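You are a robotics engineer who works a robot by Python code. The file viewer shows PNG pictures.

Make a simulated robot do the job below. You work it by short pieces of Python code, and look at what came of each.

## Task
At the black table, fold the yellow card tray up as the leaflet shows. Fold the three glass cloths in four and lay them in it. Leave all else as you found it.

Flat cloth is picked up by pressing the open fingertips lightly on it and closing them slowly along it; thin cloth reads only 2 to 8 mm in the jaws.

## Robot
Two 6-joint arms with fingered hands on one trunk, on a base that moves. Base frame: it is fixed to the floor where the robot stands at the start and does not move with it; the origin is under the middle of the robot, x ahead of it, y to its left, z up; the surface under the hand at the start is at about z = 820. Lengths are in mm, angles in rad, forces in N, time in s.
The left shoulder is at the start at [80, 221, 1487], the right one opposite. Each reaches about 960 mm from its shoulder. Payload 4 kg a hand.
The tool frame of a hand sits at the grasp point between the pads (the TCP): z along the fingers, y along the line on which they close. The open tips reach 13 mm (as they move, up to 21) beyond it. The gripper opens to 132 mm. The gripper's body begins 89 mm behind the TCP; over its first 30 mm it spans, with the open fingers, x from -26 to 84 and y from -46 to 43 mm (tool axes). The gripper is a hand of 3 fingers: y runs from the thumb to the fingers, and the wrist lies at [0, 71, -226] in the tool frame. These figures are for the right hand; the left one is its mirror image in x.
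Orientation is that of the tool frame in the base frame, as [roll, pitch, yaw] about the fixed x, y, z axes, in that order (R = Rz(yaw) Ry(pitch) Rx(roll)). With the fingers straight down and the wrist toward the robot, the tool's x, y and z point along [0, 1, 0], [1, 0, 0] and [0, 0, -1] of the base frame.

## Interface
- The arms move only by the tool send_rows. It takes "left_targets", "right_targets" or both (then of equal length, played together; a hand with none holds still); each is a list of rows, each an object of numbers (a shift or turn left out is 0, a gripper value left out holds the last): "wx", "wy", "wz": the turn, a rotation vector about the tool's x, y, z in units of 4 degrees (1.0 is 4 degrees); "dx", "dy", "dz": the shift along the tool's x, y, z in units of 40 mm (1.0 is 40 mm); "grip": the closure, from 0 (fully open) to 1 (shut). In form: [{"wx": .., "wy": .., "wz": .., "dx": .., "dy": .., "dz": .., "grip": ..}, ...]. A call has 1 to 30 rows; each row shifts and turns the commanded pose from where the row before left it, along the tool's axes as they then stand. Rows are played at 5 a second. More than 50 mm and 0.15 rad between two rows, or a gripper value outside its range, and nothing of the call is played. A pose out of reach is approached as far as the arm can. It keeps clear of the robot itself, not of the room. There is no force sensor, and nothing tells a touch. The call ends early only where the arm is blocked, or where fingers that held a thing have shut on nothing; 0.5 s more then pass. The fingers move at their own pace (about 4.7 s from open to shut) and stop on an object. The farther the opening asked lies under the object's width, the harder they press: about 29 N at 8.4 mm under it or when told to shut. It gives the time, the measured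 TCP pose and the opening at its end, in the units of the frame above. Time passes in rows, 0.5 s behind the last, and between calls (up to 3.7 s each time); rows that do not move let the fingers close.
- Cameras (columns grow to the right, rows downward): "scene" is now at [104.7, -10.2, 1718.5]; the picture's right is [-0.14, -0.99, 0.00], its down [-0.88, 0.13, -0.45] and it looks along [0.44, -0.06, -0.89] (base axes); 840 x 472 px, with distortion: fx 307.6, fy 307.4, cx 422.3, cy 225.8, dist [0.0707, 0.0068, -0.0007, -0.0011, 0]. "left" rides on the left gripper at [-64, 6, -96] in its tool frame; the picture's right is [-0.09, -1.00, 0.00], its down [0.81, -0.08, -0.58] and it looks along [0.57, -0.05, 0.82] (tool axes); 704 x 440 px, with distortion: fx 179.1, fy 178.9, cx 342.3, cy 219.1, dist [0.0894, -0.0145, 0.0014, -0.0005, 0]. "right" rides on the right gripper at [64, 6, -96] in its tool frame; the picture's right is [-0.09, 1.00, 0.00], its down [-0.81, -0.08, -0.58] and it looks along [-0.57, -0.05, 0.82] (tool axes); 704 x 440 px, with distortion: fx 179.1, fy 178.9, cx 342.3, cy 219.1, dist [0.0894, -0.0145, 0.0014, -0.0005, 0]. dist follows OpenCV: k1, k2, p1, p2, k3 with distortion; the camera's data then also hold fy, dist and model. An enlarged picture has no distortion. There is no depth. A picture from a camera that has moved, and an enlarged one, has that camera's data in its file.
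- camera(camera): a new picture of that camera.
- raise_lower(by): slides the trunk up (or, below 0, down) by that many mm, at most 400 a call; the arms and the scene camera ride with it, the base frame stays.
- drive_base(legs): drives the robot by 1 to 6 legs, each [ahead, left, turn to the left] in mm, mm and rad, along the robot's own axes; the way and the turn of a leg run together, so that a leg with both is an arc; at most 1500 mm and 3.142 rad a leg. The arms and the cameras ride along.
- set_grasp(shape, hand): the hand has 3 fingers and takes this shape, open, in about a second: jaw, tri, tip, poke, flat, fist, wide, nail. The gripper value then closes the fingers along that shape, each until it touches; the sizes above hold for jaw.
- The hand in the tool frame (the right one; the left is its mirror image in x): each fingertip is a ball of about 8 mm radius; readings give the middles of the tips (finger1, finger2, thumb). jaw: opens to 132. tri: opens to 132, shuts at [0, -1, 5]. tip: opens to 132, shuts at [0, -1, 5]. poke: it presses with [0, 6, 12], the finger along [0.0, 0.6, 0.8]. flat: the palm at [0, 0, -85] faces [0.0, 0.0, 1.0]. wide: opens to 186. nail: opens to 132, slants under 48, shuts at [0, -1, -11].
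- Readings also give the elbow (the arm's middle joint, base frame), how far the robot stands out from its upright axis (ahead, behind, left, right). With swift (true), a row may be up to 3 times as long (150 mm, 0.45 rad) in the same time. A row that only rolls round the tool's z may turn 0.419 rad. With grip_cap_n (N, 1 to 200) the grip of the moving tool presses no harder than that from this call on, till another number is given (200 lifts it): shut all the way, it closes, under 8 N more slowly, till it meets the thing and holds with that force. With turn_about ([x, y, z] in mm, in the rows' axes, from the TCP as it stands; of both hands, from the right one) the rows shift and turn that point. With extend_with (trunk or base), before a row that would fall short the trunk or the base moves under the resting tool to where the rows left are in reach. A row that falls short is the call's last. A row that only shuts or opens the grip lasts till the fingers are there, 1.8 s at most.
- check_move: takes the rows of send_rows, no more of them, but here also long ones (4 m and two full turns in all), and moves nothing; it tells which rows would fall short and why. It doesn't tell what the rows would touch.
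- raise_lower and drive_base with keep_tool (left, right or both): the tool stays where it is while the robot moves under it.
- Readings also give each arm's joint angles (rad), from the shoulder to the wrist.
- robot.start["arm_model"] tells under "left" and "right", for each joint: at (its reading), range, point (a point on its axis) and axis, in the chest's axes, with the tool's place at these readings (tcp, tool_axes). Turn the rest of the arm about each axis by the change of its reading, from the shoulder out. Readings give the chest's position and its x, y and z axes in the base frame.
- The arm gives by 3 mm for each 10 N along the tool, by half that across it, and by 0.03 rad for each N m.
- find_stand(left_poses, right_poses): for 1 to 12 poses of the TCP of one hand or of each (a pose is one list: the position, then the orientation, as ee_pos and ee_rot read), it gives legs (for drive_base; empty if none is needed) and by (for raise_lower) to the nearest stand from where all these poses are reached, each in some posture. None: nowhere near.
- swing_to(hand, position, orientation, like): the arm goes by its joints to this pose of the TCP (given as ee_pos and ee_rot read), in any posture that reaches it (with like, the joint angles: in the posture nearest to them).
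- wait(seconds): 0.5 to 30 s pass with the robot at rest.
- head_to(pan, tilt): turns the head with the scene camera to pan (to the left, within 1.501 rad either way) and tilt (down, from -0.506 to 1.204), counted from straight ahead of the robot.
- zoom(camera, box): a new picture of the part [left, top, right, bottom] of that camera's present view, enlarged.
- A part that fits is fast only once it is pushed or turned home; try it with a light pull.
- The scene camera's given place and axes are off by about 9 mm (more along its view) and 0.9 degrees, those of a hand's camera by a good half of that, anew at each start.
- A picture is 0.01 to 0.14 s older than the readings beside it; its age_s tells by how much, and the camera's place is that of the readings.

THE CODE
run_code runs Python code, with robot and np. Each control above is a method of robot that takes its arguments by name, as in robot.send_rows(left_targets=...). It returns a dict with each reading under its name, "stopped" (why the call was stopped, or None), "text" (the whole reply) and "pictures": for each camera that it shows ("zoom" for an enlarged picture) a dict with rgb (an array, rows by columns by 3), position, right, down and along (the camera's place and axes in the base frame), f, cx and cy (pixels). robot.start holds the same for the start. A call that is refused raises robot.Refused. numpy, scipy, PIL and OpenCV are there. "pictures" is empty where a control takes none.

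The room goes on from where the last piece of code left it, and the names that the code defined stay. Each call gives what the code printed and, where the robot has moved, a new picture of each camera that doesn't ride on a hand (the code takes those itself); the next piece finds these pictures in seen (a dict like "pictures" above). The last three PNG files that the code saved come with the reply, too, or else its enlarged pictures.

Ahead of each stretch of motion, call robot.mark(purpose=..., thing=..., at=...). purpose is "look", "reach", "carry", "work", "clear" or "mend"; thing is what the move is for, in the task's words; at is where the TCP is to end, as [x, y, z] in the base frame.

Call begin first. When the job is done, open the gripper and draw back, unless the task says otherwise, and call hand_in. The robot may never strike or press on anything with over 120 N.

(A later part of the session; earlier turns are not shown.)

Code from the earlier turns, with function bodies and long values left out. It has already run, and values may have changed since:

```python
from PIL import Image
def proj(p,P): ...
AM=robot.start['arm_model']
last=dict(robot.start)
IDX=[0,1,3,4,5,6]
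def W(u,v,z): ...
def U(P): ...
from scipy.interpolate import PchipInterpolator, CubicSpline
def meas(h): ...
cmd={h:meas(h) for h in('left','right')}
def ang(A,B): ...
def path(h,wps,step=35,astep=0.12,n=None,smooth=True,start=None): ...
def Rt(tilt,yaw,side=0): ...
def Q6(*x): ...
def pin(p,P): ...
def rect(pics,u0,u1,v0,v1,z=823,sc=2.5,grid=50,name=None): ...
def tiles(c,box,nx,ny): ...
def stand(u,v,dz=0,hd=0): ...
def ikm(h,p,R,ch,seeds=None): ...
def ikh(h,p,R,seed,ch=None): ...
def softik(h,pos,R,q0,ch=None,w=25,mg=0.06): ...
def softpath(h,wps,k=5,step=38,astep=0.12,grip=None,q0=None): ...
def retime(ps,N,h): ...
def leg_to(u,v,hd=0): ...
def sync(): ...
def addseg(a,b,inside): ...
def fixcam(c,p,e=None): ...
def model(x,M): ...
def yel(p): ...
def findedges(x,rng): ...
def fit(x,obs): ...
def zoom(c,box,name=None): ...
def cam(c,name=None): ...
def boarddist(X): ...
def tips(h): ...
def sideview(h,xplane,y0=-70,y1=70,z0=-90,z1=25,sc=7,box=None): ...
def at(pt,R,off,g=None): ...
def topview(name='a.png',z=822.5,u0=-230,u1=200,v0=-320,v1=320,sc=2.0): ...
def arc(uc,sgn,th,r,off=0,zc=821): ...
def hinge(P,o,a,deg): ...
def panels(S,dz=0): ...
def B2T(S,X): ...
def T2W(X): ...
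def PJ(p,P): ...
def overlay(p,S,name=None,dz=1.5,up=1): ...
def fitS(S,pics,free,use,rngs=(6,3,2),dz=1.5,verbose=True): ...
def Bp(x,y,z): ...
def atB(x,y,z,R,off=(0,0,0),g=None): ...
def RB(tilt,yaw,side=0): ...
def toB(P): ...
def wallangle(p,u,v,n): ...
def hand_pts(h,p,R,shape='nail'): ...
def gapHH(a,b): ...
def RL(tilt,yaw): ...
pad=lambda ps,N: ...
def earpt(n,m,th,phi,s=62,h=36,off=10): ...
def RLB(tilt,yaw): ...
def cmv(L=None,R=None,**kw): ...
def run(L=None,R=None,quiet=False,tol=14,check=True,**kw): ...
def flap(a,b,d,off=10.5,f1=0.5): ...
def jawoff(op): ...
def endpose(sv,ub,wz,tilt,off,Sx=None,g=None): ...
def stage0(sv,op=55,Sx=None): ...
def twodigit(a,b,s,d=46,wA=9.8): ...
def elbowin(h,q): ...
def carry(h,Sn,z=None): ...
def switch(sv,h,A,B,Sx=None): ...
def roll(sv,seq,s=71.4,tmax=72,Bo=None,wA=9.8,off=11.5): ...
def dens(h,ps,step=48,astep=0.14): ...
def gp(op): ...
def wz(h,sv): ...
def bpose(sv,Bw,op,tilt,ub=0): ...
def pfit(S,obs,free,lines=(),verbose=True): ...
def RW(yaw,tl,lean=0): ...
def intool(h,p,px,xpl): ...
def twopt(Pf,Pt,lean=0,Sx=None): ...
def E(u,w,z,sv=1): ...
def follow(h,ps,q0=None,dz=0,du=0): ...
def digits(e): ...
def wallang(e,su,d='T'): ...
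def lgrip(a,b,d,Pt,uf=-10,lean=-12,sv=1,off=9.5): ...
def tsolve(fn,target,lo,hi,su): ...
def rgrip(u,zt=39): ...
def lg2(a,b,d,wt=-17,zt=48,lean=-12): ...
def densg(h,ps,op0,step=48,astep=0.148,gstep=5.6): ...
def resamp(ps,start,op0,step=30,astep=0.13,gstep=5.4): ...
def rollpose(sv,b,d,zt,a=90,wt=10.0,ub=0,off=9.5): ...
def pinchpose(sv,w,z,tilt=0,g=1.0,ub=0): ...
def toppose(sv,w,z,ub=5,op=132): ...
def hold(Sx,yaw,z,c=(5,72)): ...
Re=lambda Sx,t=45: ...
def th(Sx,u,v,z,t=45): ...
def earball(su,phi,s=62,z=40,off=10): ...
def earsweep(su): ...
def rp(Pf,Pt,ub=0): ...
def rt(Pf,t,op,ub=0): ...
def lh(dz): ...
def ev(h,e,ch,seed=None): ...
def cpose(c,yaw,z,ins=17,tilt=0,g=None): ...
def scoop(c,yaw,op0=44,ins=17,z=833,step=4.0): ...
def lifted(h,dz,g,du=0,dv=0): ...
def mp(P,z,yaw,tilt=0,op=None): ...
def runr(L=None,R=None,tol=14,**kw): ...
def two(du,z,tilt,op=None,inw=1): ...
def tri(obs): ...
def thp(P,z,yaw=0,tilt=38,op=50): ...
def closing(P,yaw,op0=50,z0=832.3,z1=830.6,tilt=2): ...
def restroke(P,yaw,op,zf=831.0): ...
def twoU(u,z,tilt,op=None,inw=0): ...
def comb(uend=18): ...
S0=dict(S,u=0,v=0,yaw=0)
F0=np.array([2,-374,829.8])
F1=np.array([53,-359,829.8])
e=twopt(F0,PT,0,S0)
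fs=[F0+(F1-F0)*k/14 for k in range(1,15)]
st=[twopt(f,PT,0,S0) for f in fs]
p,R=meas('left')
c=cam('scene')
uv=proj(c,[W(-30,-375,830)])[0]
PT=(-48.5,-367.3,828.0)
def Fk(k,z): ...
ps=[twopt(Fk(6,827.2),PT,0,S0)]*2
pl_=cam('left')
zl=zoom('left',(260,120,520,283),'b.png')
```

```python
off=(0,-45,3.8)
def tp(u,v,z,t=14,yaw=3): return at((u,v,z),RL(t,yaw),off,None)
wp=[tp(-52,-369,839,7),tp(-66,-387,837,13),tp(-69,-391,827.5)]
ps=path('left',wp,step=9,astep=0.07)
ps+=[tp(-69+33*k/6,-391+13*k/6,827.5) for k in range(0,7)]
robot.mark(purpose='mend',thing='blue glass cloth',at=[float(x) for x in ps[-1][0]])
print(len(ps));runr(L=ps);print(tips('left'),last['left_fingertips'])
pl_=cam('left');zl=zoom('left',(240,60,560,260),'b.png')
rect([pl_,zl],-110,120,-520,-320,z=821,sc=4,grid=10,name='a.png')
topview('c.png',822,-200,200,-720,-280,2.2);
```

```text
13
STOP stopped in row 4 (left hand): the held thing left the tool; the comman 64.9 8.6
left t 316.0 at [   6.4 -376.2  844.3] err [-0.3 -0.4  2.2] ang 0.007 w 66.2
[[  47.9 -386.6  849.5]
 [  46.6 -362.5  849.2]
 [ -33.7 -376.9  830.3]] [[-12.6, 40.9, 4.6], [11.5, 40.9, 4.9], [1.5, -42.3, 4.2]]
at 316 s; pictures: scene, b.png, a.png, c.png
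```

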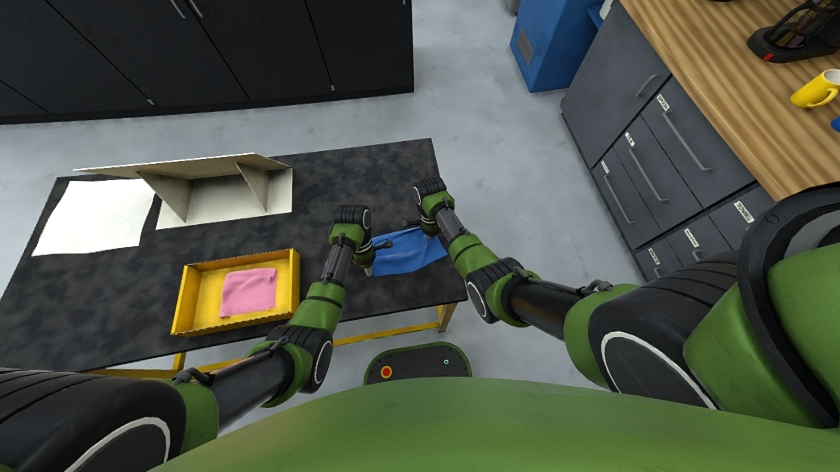

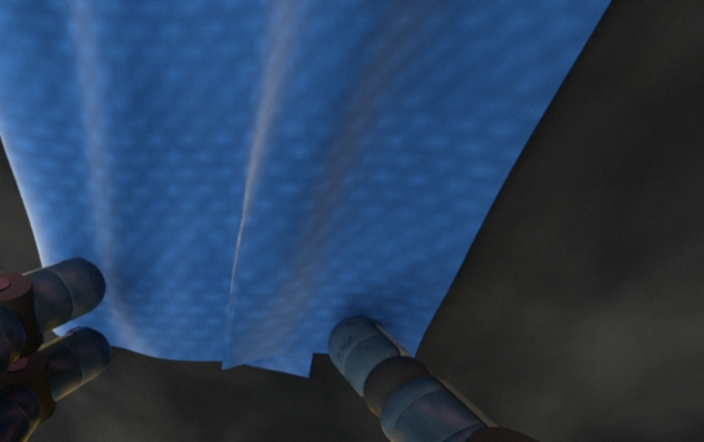

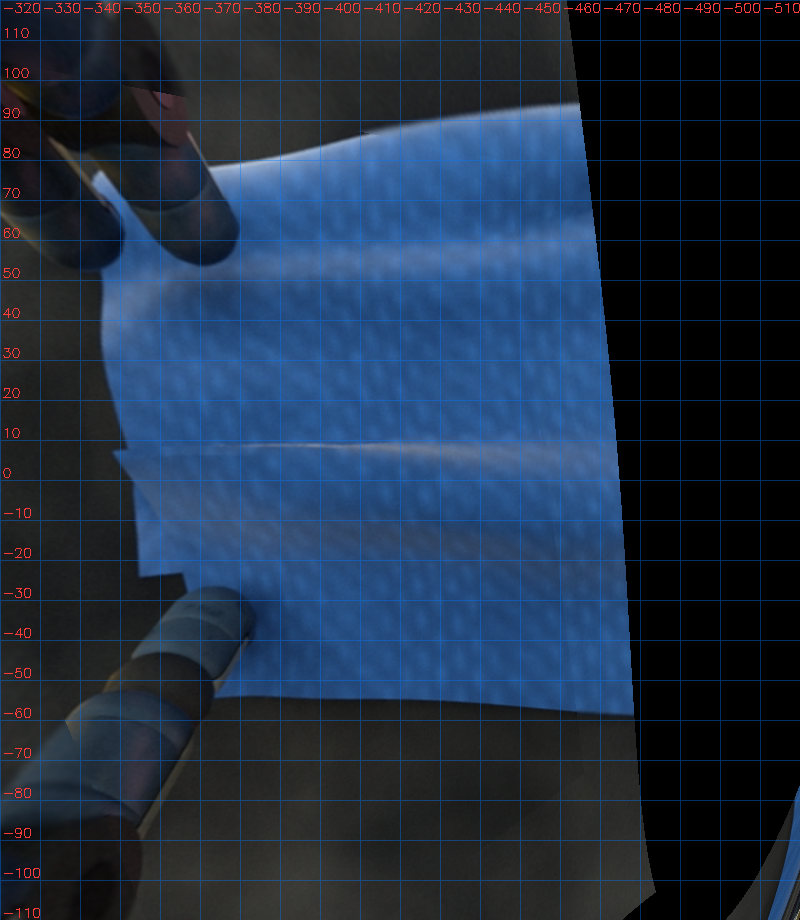

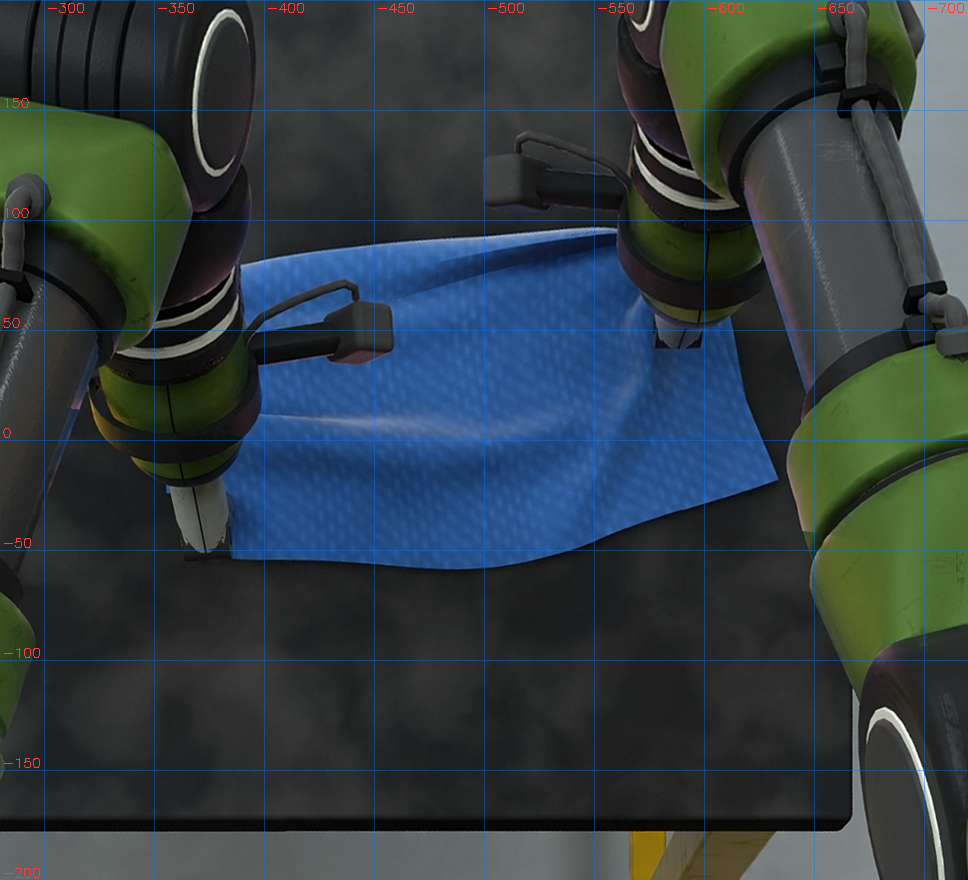

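```python
PT=np.array([-34.5,-377.5,827.3])
def ftraj(pts,PT,dop=4.4,da=0.11):
    pts=np.array(pts,float);s=np.r_[0,np.cumsum(np.linalg.norm(np.diff(pts,axis=0),axis=1))]
    f=PchipInterpolator(s,pts);ss=np.linspace(0,s[-1],400);E=[twopt(f(x),PT,0,S0) for x in ss]
    c=np.r_[0,np.cumsum([np.hypot(abs(E[i+1][2]-E[i][2])*132/dop,ang(E[i][1],E[i+1][1])/da) for i in range(399)])]
    N=int(np.ceil(c[-1]));return [twopt(f(x),PT,0,S0) for x in np.interp(np.linspace(0,c[-1],N+1)[1:],c,ss)]
ps=ftraj([(45,-374.5,847),(12,-376,848),(-8,-377,844.5),(-10,-377.5,838),(-6,-377.5,832.5),(10,-378,831),(62,-380,830.6)],PT)
print(len(ps),[round(132*(1-g),1) for p,R,g in ps])
robot.mark(purpose='mend',thing='blue glass cloth',at=[float(x) for x in ps[-1][0]])
runr(L=ps[:-9]);print(tips('left'),last['left_fingertips'])
pl_=cam('left');zl=zoom('left',(220,100,500,275),'b.png')
rect([pl_,zl],-110,120,-520,-320,z=821,sc=4,grid=10,name='a.png');
```

```text
32 [np.float64(61.3), np.float64(57.0), np.float64(52.7), np.float64(48.5), np.float64(44.3), np.float64(40.1), np.float64(35.9), np.float64(31.8), np.float64(27.7), np.float64(23.7), np.float64(19.6), np.float64(15.4), np.float64(12.2), np.float64(10.3), np.float64(10.3), np.float64(11.8), np.float64(15.4), np.float64(19.6), np.float64(23.8), np.float64(28.2), np.float64(32.5), np.float64(36.8), np.float64(41.1), np.float64(45.5), np.float64(49.8), np.float64(54.2), np.float64(58.5), np.float64(62.8), np.float64(67.2), np.float64(71.5), np.float64(75.8), np.float64(80.2)]
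left t 321.4 at [  -5.3 -377.6  834.3] err [0.3 0.4 0.2] ang 0.004 w 29.3
[[   8.2 -389.9  833.1]
 [   8.8 -366.7  833.3]
 [ -22.7 -376.7  834.3]] [[-12.1, 13.6, 2.1], [11.1, 13.8, 1.8], [0.6, -17.4, -1.0]]
at 321 s; pictures: scene, b.png, a.png
```

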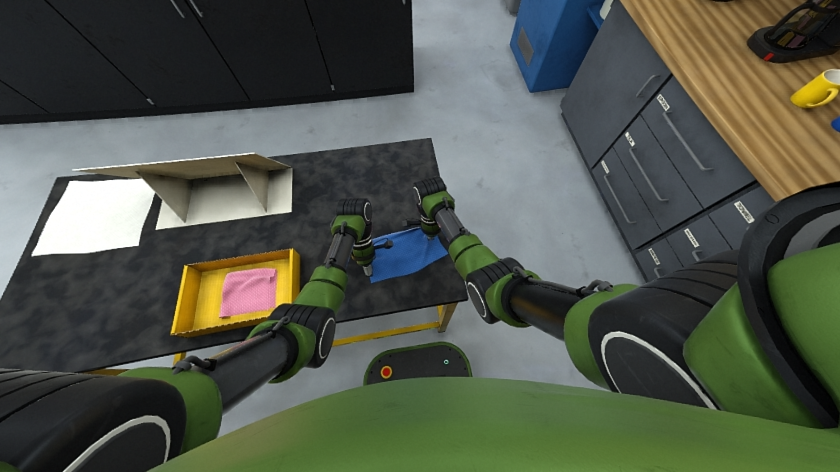

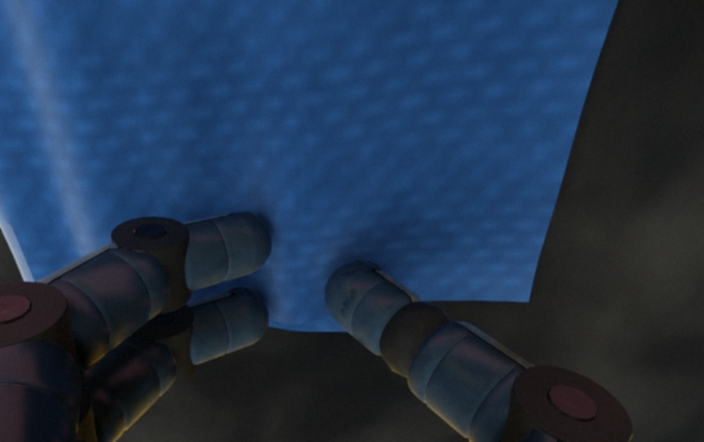

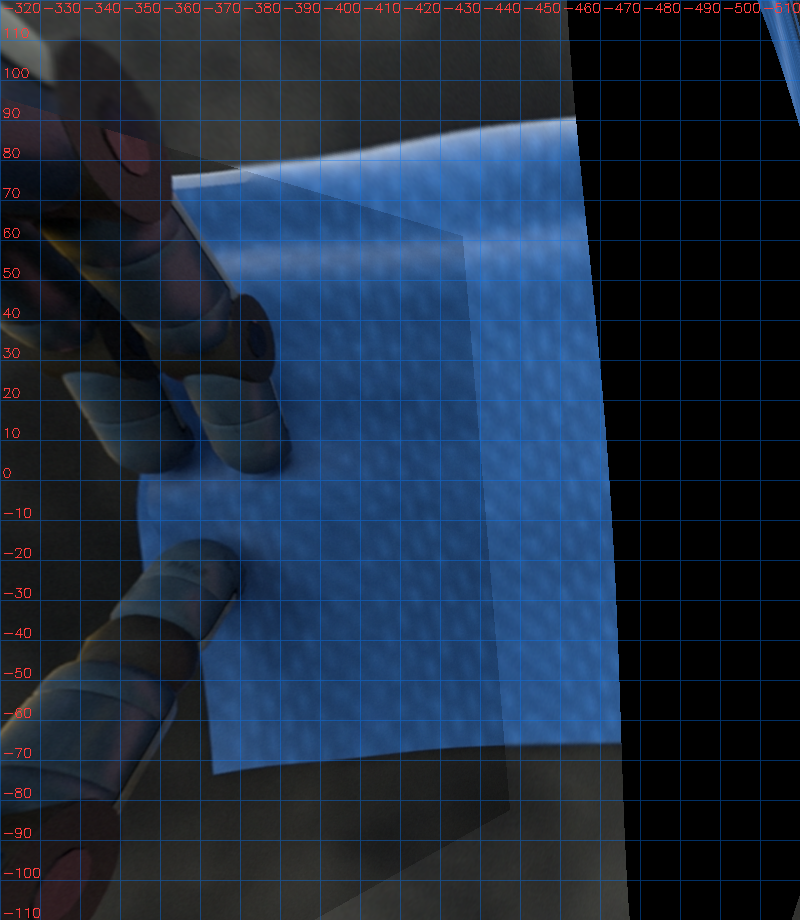

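```python
def ft(Pt,yaw,zf,d): 
    h=np.sqrt(d*d-(zf-Pt[2])**2);return twopt((Pt[0]+h*np.cos(np.radians(yaw)),Pt[1]+h*np.sin(np.radians(yaw)),zf),Pt,0,S0)
wp=[ft((-38,-379,840),0,845,58),ft((-58,-386,839),0,844,58),ft((-64,-388,835),0,839,58)]
ps=path('left',wp,step=8,astep=0.06);ps=[(p,R,wp[0][2]) for p,R,g in ps]
robot.mark(purpose='mend',thing='blue glass cloth',at=[float(x) for x in ps[-1][0]])
print(len(ps));runr(L=ps);print(tips('left'),last['left_fingertips'])
pl_=cam('left');zl=zoom('left',(220,100,500,275),'b.png')
rect([pl_,zl],-110,120,-520,-320,z=821,sc=4,grid=10,name='a.png');
```

```text
6
left t 323.2 at [ -34.9 -387.2  841.5] err [ 0.   0.8 -0.5] ang 0.005 w 40.5
[[  -5.2 -398.8  837.4]
 [  -5.3 -375.6  839. ]
 [ -63.5 -387.3  835.7]] [[-11.7, 29.3, 6.1], [11.5, 29.3, 4.6], [-0.1, -29.0, 3.8]]
at 323 s; pictures: scene, b.png, a.png
```

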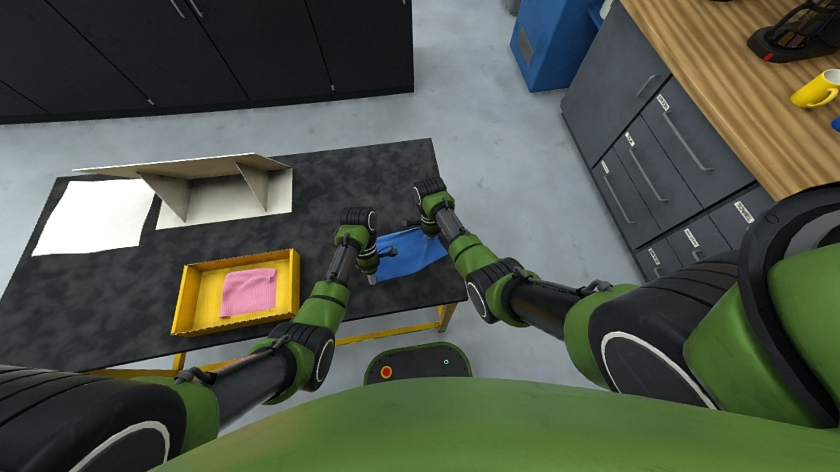

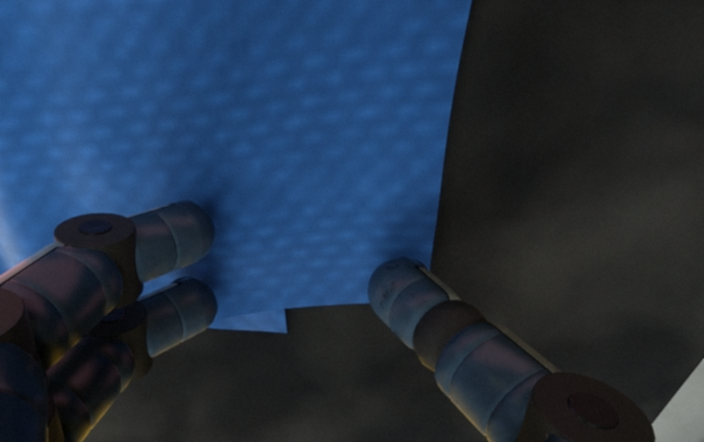

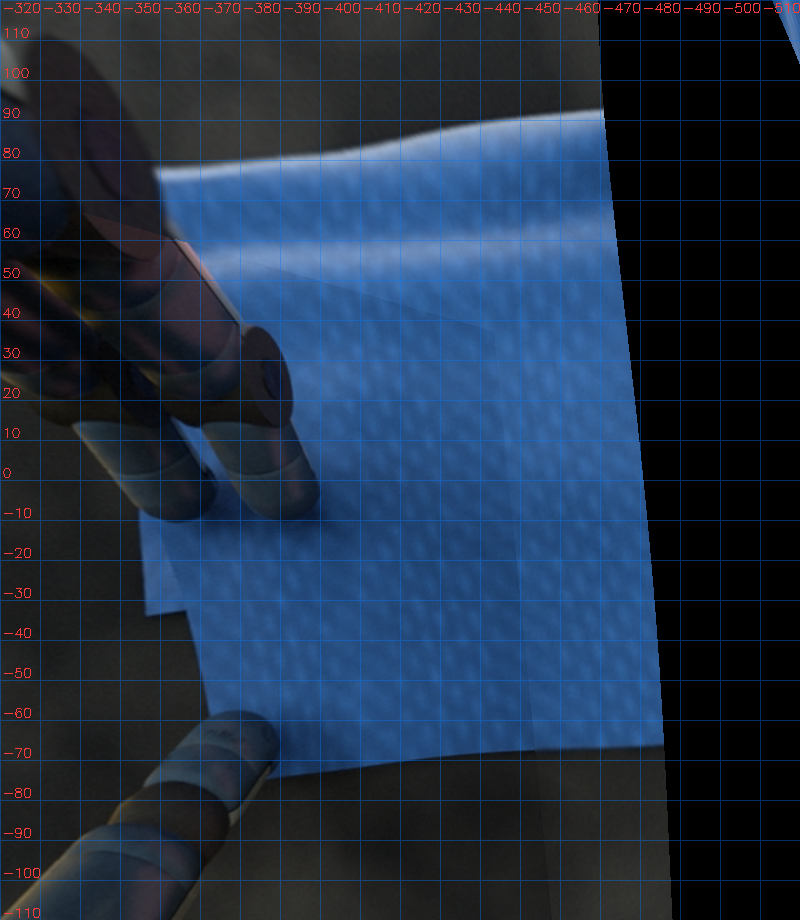

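```python
g0=lambda e:(e[0],e[1],None)
ps=[g0(ft((-66,-388,830),0,833.8,58)),g0(ft((-66.5,-388,826.2),0,829.8,58)),g0(ft((-66.5,-388,826.2),0,829.8,58))]
ps+=[g0(ft((-66.5+33*k/8,-388+8*k/8,826.2),0,829.8,58)) for k in range(1,9)]
robot.mark(purpose='mend',thing='blue glass cloth',at=[float(x) for x in ps[-1][0]])
runr(L=ps);print(tips('left'),last['left_fingertips'])
pl_=cam('left');zl=zoom('left',(220,100,500,275),'b.png')
rect([pl_,zl],-110,120,-520,-320,z=821,sc=4,grid=10,name='a.png');topview('c.png',822,-200,200,-720,-280,2.2);
```

```text
left t 325.8 at [  -5.2 -380.3  836.2] err [-0.9 -0.3  3.2] ang 0.012 w 40.7
[[  24.3 -392.   831.6]
 [  24.3 -368.8  833.1]
 [ -34.  -380.3  830.9]] [[-11.7, 29.3, 6.1], [11.5, 29.3, 4.6], [-0.1, -29.0, 3.8]]
at 326 s; pictures: scene, b.png, a.png, c.png
```

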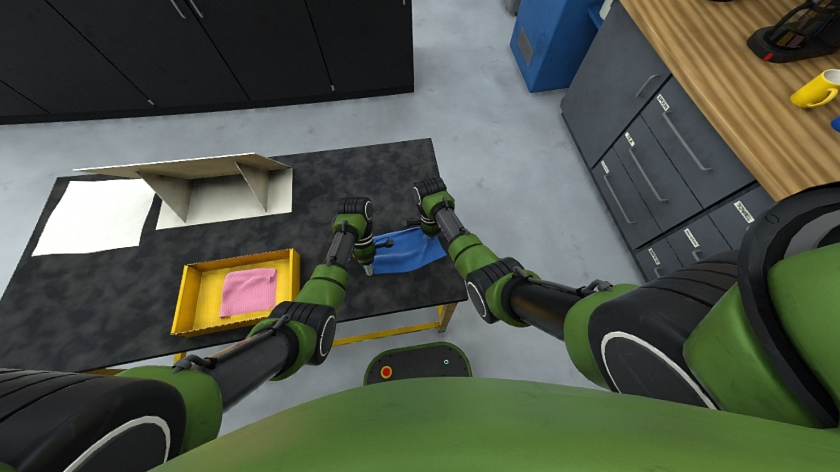

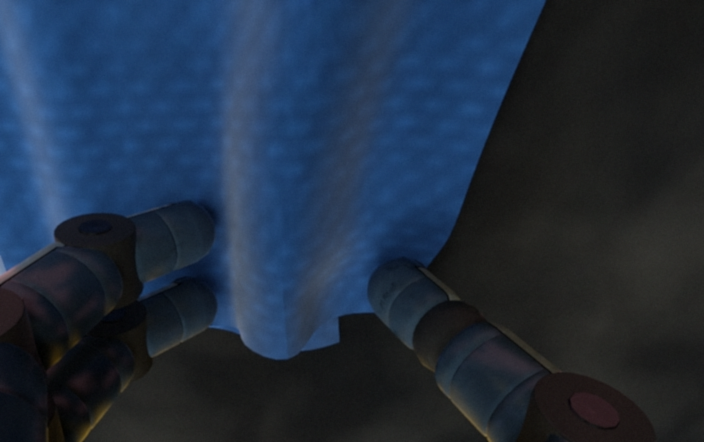

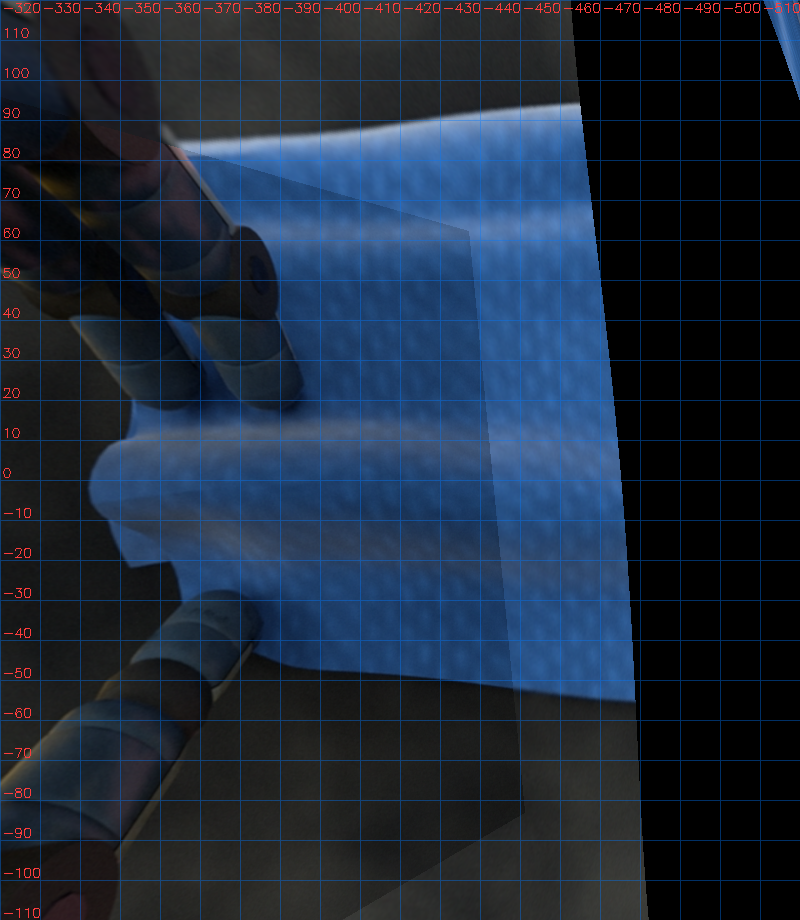

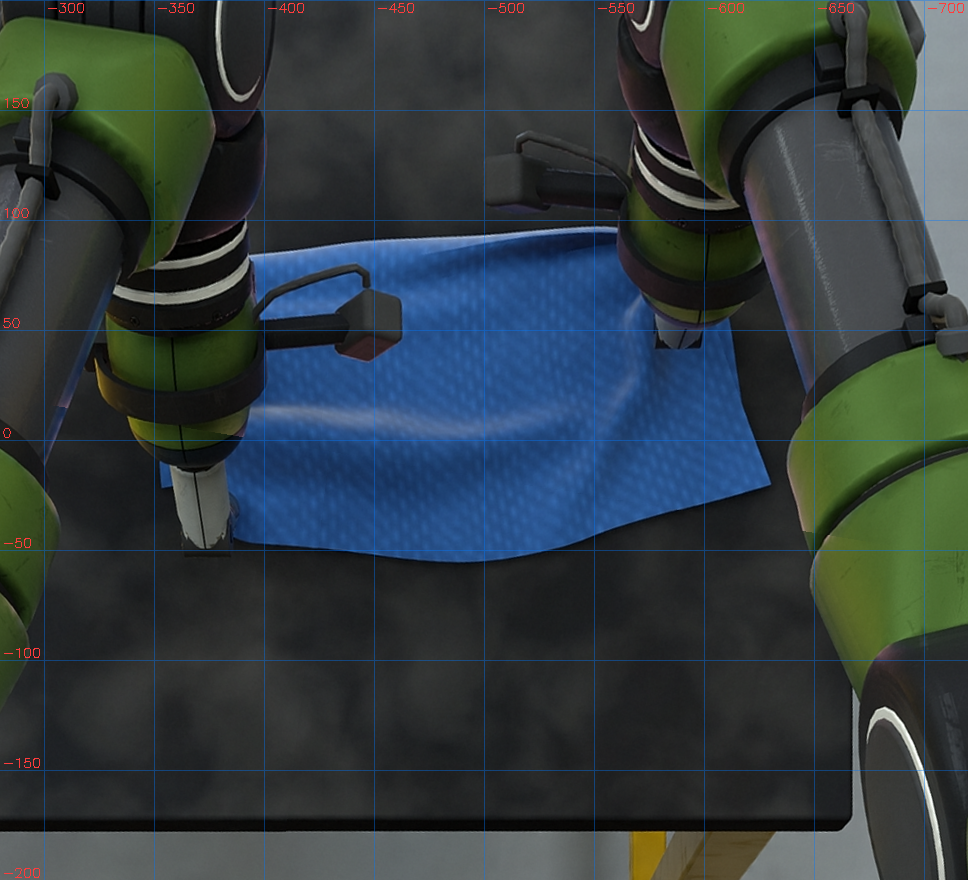

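```python
PT=(-33.5,-380,826.2)
ds=[54,50,46,42,38,34,30,26,22,18]
zf=[830.5,830.6,830.6,830.5,830.3,830.1,829.8,829.3,828.6,828.0]
ps=[ft(PT,0,z,d) for d,z in zip(ds,zf)]
e=ps[-1];sh=W(-1.5,0,-0.5)-W(0,0,0)
ps+=[(e[0]+sh,e[1],1.0)]*4
robot.mark(purpose='mend',thing='blue glass cloth',at=[float(x) for x in ps[-1][0]])
print(np.degrees(np.arcsin(e[1][2,1])))
runr(L=ps);print(tips('left'),last['left_fingertips'])
pl_=cam('left');zl=zoom('left',(220,100,500,275),'b.png')
rect([pl_,zl],-110,120,-520,-320,z=821,sc=4,grid=10,name='a.png');topview('c.png',822,-200,200,-720,-280,2.2);
```

```text
5.739170477266651
left t 328.7 at [ -24.7 -380.   833. ] err [1.4 0.  1.4] ang 0.007 w 9.0
[[ -16.  -392.3  831.1]
 [ -16.7 -368.   831.1]
 [ -30.3 -380.2  832.1]] [[-12.3, 8.4, 2.8], [12.0, 7.7, 2.8], [-0.2, -5.7, 0.3]]
at 329 s; pictures: scene, b.png, a.png, c.png
```

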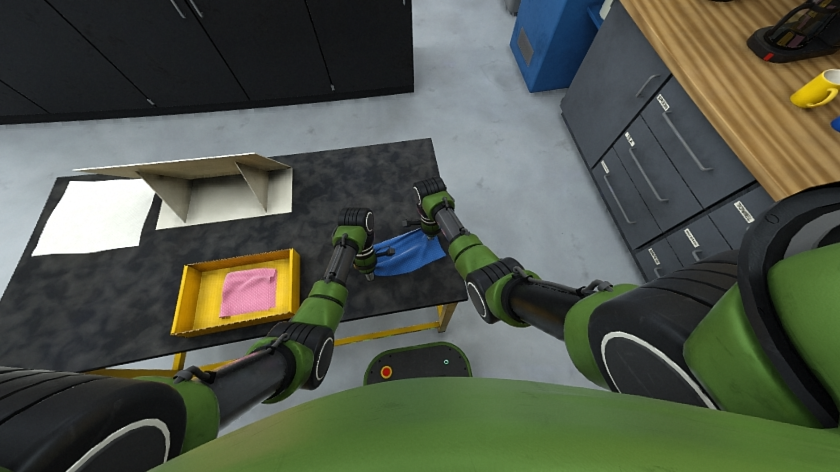

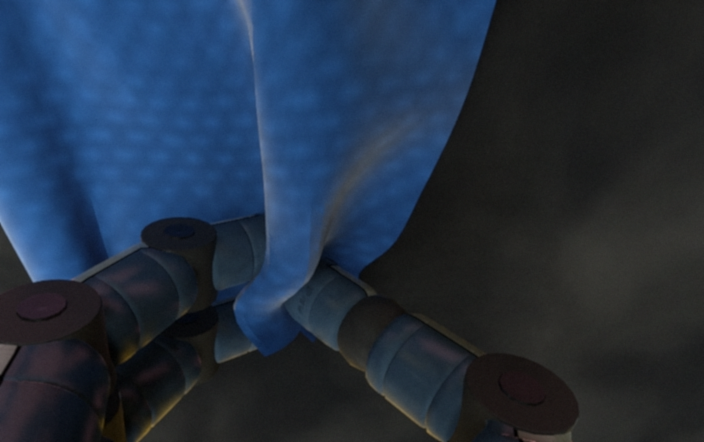

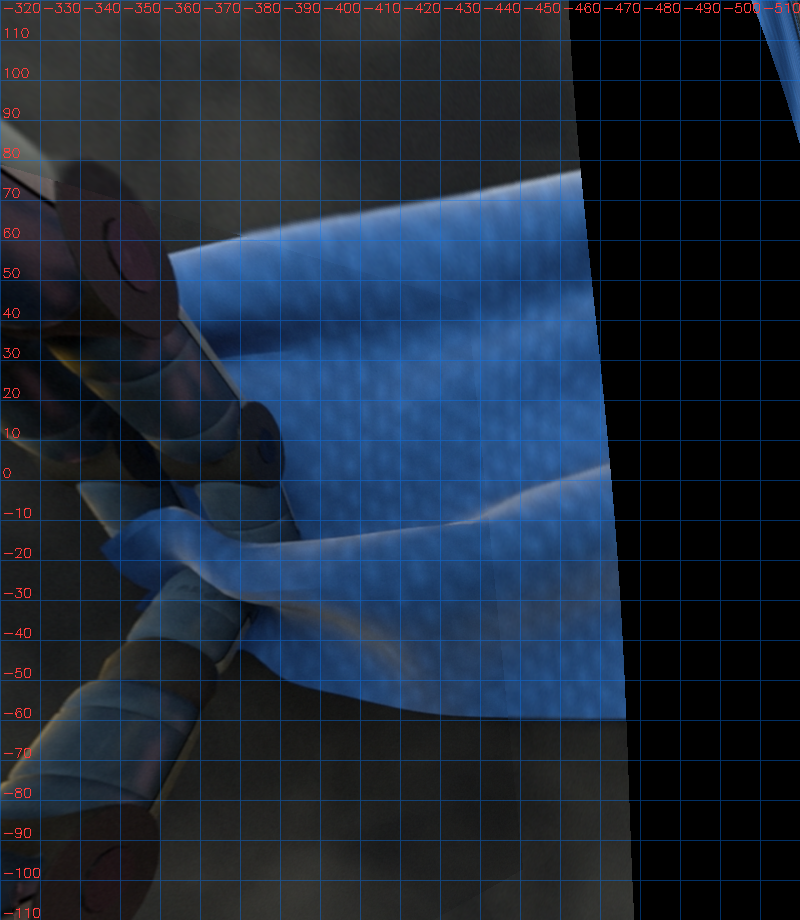

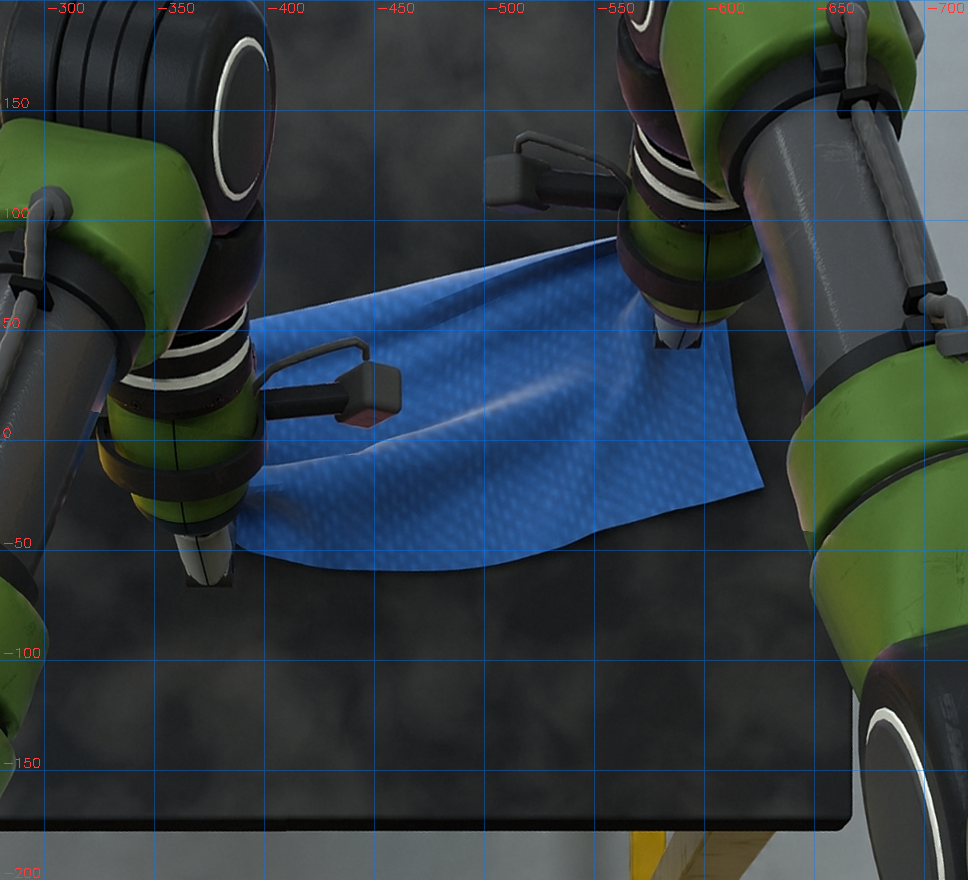

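```python
wp=[mp((-20,-380),846,0,10),mp((-5,-382),878,0,20)]
ps=path('left',wp,step=12,astep=0.08)
robot.mark(purpose='mend',thing='blue glass cloth',at=[float(x) for x in ps[-1][0]])
runr(L=ps);print(tips('left'),last['left_fingertips'])
pl_=cam('left');zl=zoom('left',(180,60,560,298),'b.png')
c=cam('scene');uv=proj(c,[W(-10,-400,840)])[0];zoom('scene',(uv[0]-50,uv[1]-30,uv[0]+60,uv[1]+32),'c.png');cam('right','a.png');
```

```text
left t 330.2 at [  -4.9 -381.9  878.1] err [0.1 0.1 0.1] ang 0.005 w 8.8
[[   4.  -394.2  878.3]
 [   3.3 -369.9  878.2]
 [ -10.1 -382.1  875.8]] [[-12.3, 8.4, 2.8], [12.0, 7.7, 2.8], [-0.2, -5.7, 0.3]]
at 330 s; pictures: scene, b.png, c.png, a.png
```

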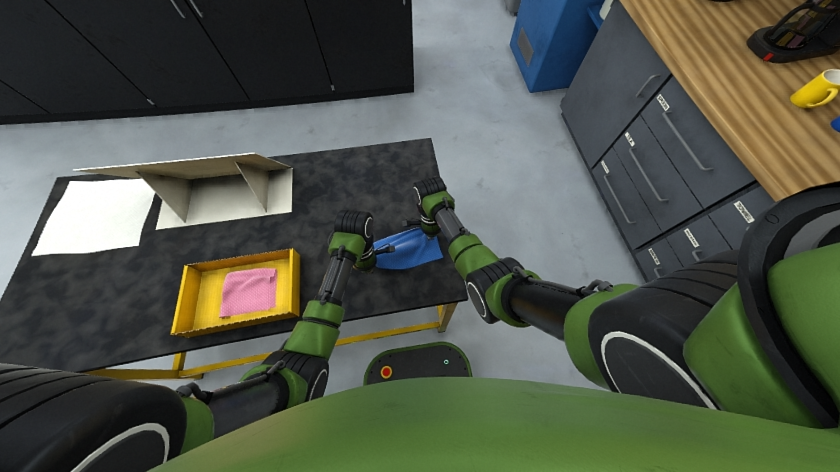

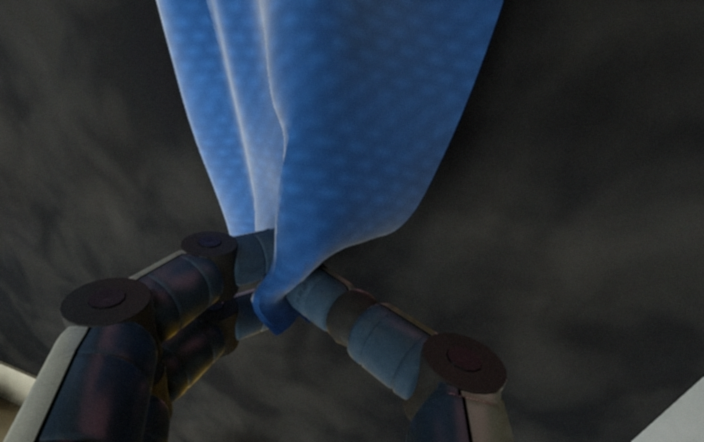

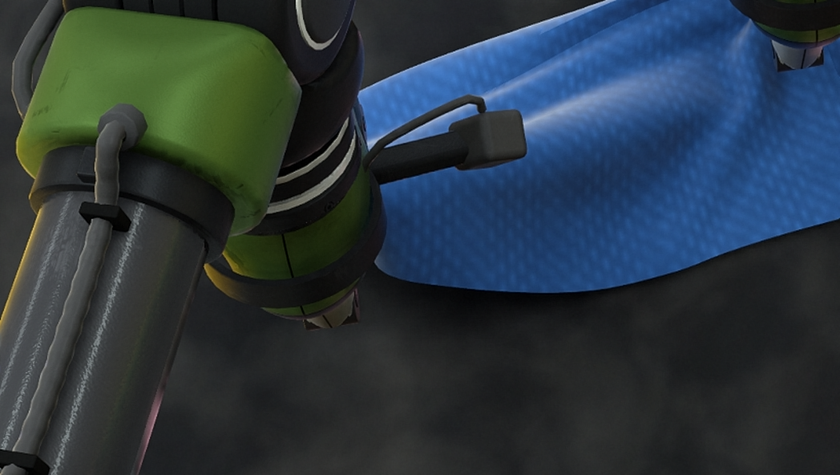

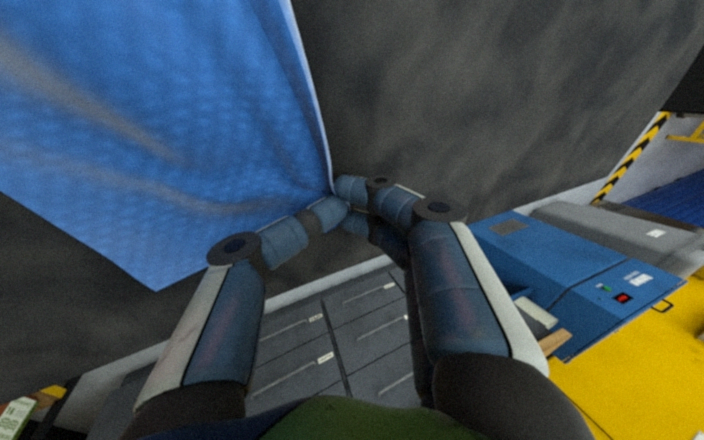

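```python
print(U(pl_['position']))
print(proj(pl_,[W(-45,-358,821),W(-22,-353,821),W(0,-350,821),W(30,-348,821),W(55,-345,821),W(-20,-400,821)]))
z1=zoom('left',(290,190,410,265),'a.png')
im=np.asarray(z1['rgb']).astype(float);Image.fromarray(np.clip(255*(im/255)**0.6,0,255).astype(np.uint8)).save('a.png')
cam('left','b.png');
```

```text
[ -38.4 -449.5  972.4]
[[394.3 218. ]
 [369.6 215.9]
 [348.3 212.7]
 [321.8 207. ]
 [301.2 203.5]
 [377.6 169.1]]
at 330 s; pictures: a.png, b.png
```

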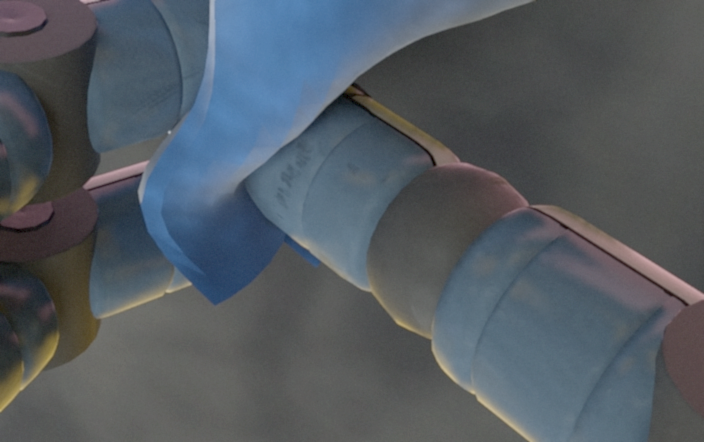

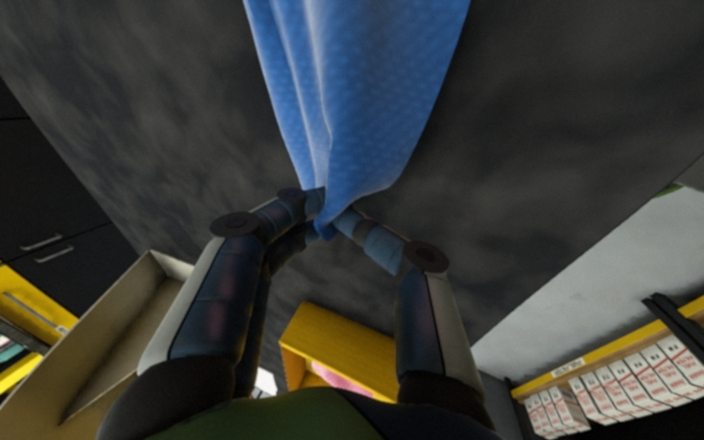

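```python
for yaw in (100,-80):
    for P,z,t in[((-85,-410),832,2),((-60,-410),832,2),((-20,-420),890,2),((70,-420),925,2),((100,-420),925,2)]:
        e=mp(P,z,yaw,t,50);q,er=ev('left',e,None);rg=np.array(AM['left']['range'])
        print(yaw,P,z,np.round(q[IDX],2),'%.1f'%er,np.round(np.minimum(q-rg[:,0],rg[:,1]-q)[IDX].min(),2),'gap',gapHH(e[:2],cmd['right']) if 0 else '')
print(np.array(AM['left']['range']))
```

```text
100 (-85, -410) 832 [-0.3 -0.2  1.5  0.7 -1.1  1.9] 0.0 0.91 gap 
100 (-60, -410) 832 [-0.3 -0.1  1.5  0.7 -1.1  1.8] 0.0 0.89 gap 
100 (-20, -420) 890 [-0.3 -0.   1.6  0.6 -1.3  1.9] 0.0 0.75 gap 
100 (70, -420) 925 [-0.2  0.2  1.4  0.6 -1.3  1.9] 0.0 0.67 gap 
100 (100, -420) 925 [-0.2  0.3  1.3  0.6 -1.3  1.9] 0.0 0.68 gap 
-80 (-85, -410) 832 [-0.6  0.   1.3 -0.5 -1.8 -0.8] 0.0 0.17 gap 
-80 (-60, -410) 832 [-0.6  0.1  1.2 -0.5 -1.8 -0.8] 0.0 0.19 gap 
-80 (-20, -420) 890 [-0.5  0.2  1.3 -0.5 -1.9 -0.9] 0.0 0.07 gap 
-80 (70, -420) 925 [-0.5  0.4  1.1 -0.6 -1.9 -1. ] 0.0 0.11 gap 
-80 (100, -420) 925 [-0.4  0.5  1.  -0.6 -1.8 -1. ] 0.0 0.16 gap 
[[-1.9  1.9]
 [-1.2  2.2]
 [ 0.   0. ]
 [ 0.   2.6]
 [-2.9  2.9]
 [-2.   2. ]
 [-3.   3. ]]
at 330 s; pictures: none, as the robot has not moved
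```

```python
wp=[mp((-18,-381),858,0,14),mp((-27,-380),842,0,8),mp((-24,-380),834.5,0,5)]
ps=path('left',wp,step=12,astep=0.08)
PT=(-31,-380,828.0)
ps+=[ft(PT,0,829.6,d) for d in np.arange(23,80,5.0)]
e=ps[-1];ps+=[(e[0]+np.array([0,0,2.]),e[1],e[2])]
ps+=path('left',[mp((0,-384),856,4,8)],n=3,start=ps[-1][:2])
robot.mark(purpose='mend',thing='blue glass cloth',at=[float(x) for x in ps[-1][0]])
runr(L=ps);print(tips('left'),last['left_fingertips'])
pl_=cam('left');zl=zoom('left',(220,60,520,248),'b.png')
rect([pl_,zl],-110,120,-520,-320,z=821,sc=4,grid=10,name='a.png');topview('c.png',822,-200,200,-720,-280,2.2);
```

```text
left t 334.9 at [  -0.1 -383.8  855.7] err [-0.1  0.2 -0.3] ang 0.002 w 61.8
[[  39.6 -393.5  856.5]
 [  38.1 -369.6  855.6]
 [ -39.6 -386.3  846.7]] [[-12.5, 38.6, 4.5], [11.5, 38.7, 5.5], [0.3, -40.5, 3.5]]
at 335 s; pictures: scene, b.png, a.png, c.png
```

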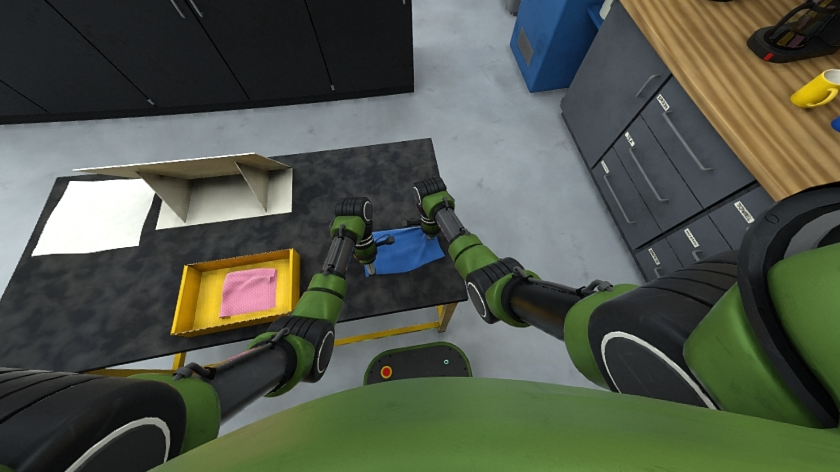

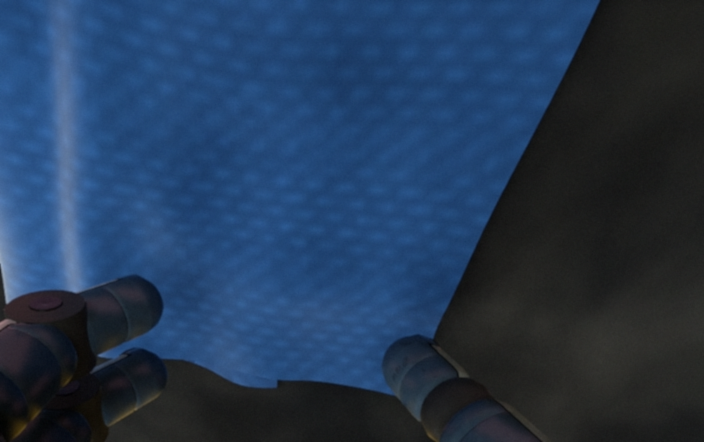

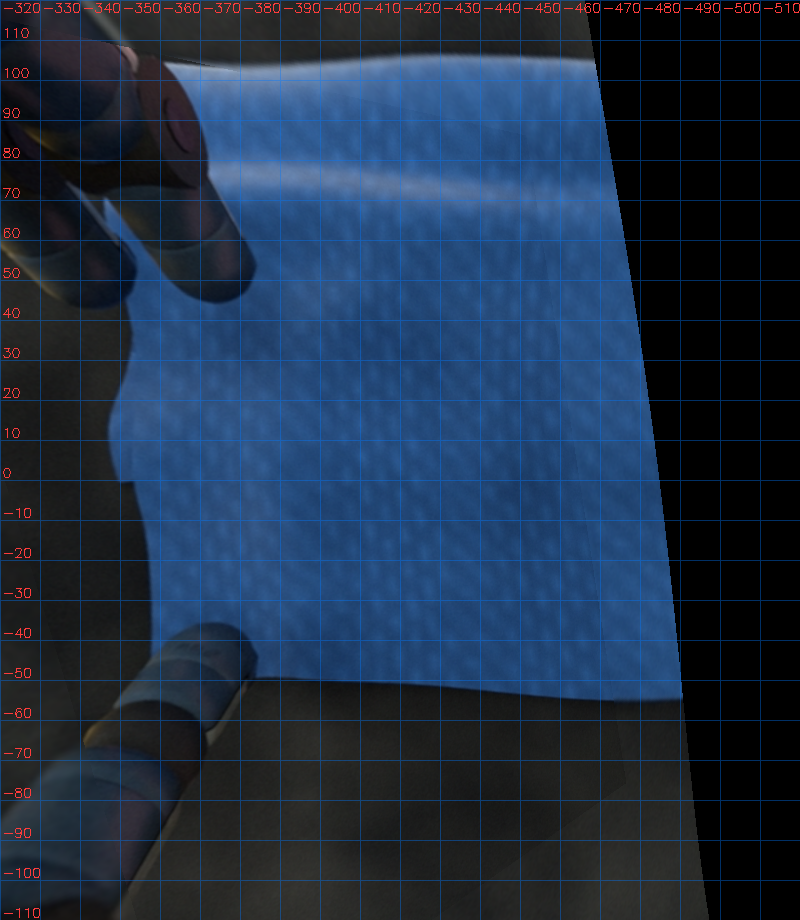

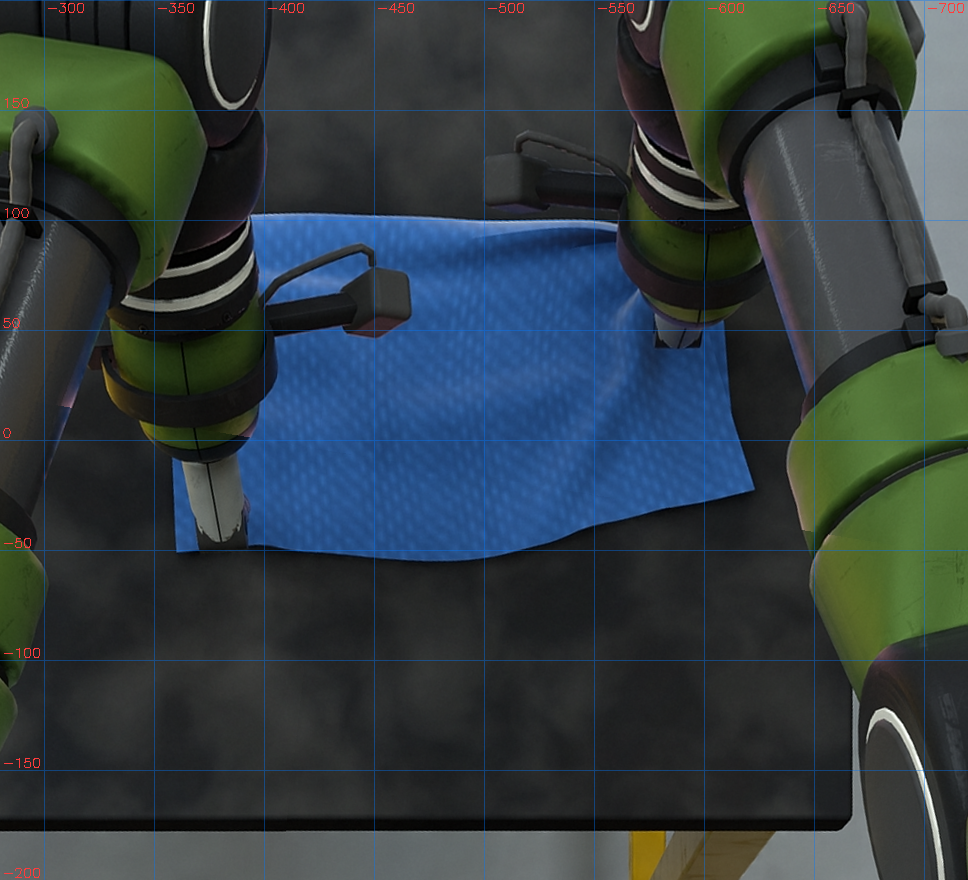

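```python
def two(C,yaw,d,zt,zf):
    y=np.array([np.cos(np.radians(yaw)),np.sin(np.radians(yaw))]);h=np.sqrt(d*d-(zf-zt)**2)/2;C=np.array(C,float)
    return twopt((*(C+h*y),zf),(*(C-h*y),zt),0,S0)
def close2(C,yaw,d0,zt=826.2,zf=829.0,C1=None,tilt_end=4.5):
    out=[];C=np.array(C,float);C1=C if C1 is None else np.array(C1,float)
    ds=list(np.arange(d0-4,17.5,-4))
    for d in ds:
        a=(d0-d)/(d0-ds[-1]);dz=min(zf-zt,d*np.sin(np.radians(tilt_end)))
        out.append(two(C+(C1-C)*a,yaw,d,zt,zt+dz))
    e=out[-1];return out+[(e[0]-np.array([0,0,0.4]),e[1],1.0)]*4
CB=(-34,-400);e=two(CB,91,61,826.2,829.0)
up=lambda e,z:(e[0]+np.array([0,0,z]),e[1],e[2])
wp=[mp((-14,-390),858,40,6,44.6),up(e,14),e]
ps=path('left',wp,step=10,astep=0.13)
ps+=[e]
cl=close2(CB,91,61)
robot.mark(purpose='mend',thing='blue glass cloth',at=[float(x) for x in e[0]])
print(len(ps),len(cl))
runr(L=ps+cl);print(tips('left'),last['left_fingertips'])
pl_=cam('left');zl=zoom('left',(170,40,530,265),'b.png')
rect([pl_,zl],-110,120,-520,-320,z=821,sc=4,grid=10,name='a.png');topview('c.png',822,-200,200,-720,-280,2.2);
```

```text
15 14
left t 341.4 at [ -33.8 -399.   831.6] err [ 0.2  0.9 -0. ] ang 0.003 w 8.1
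[[ -22.6 -393.1  829.7]
 [ -45.6 -392.7  829.3]
 [ -34.3 -404.3  831.1]] [[-11.3, 5.5, 2.3], [11.7, 6.3, 2.8], [0.6, -5.3, 0.1]]
at 341 s; pictures: scene, b.png, a.png, c.png
```

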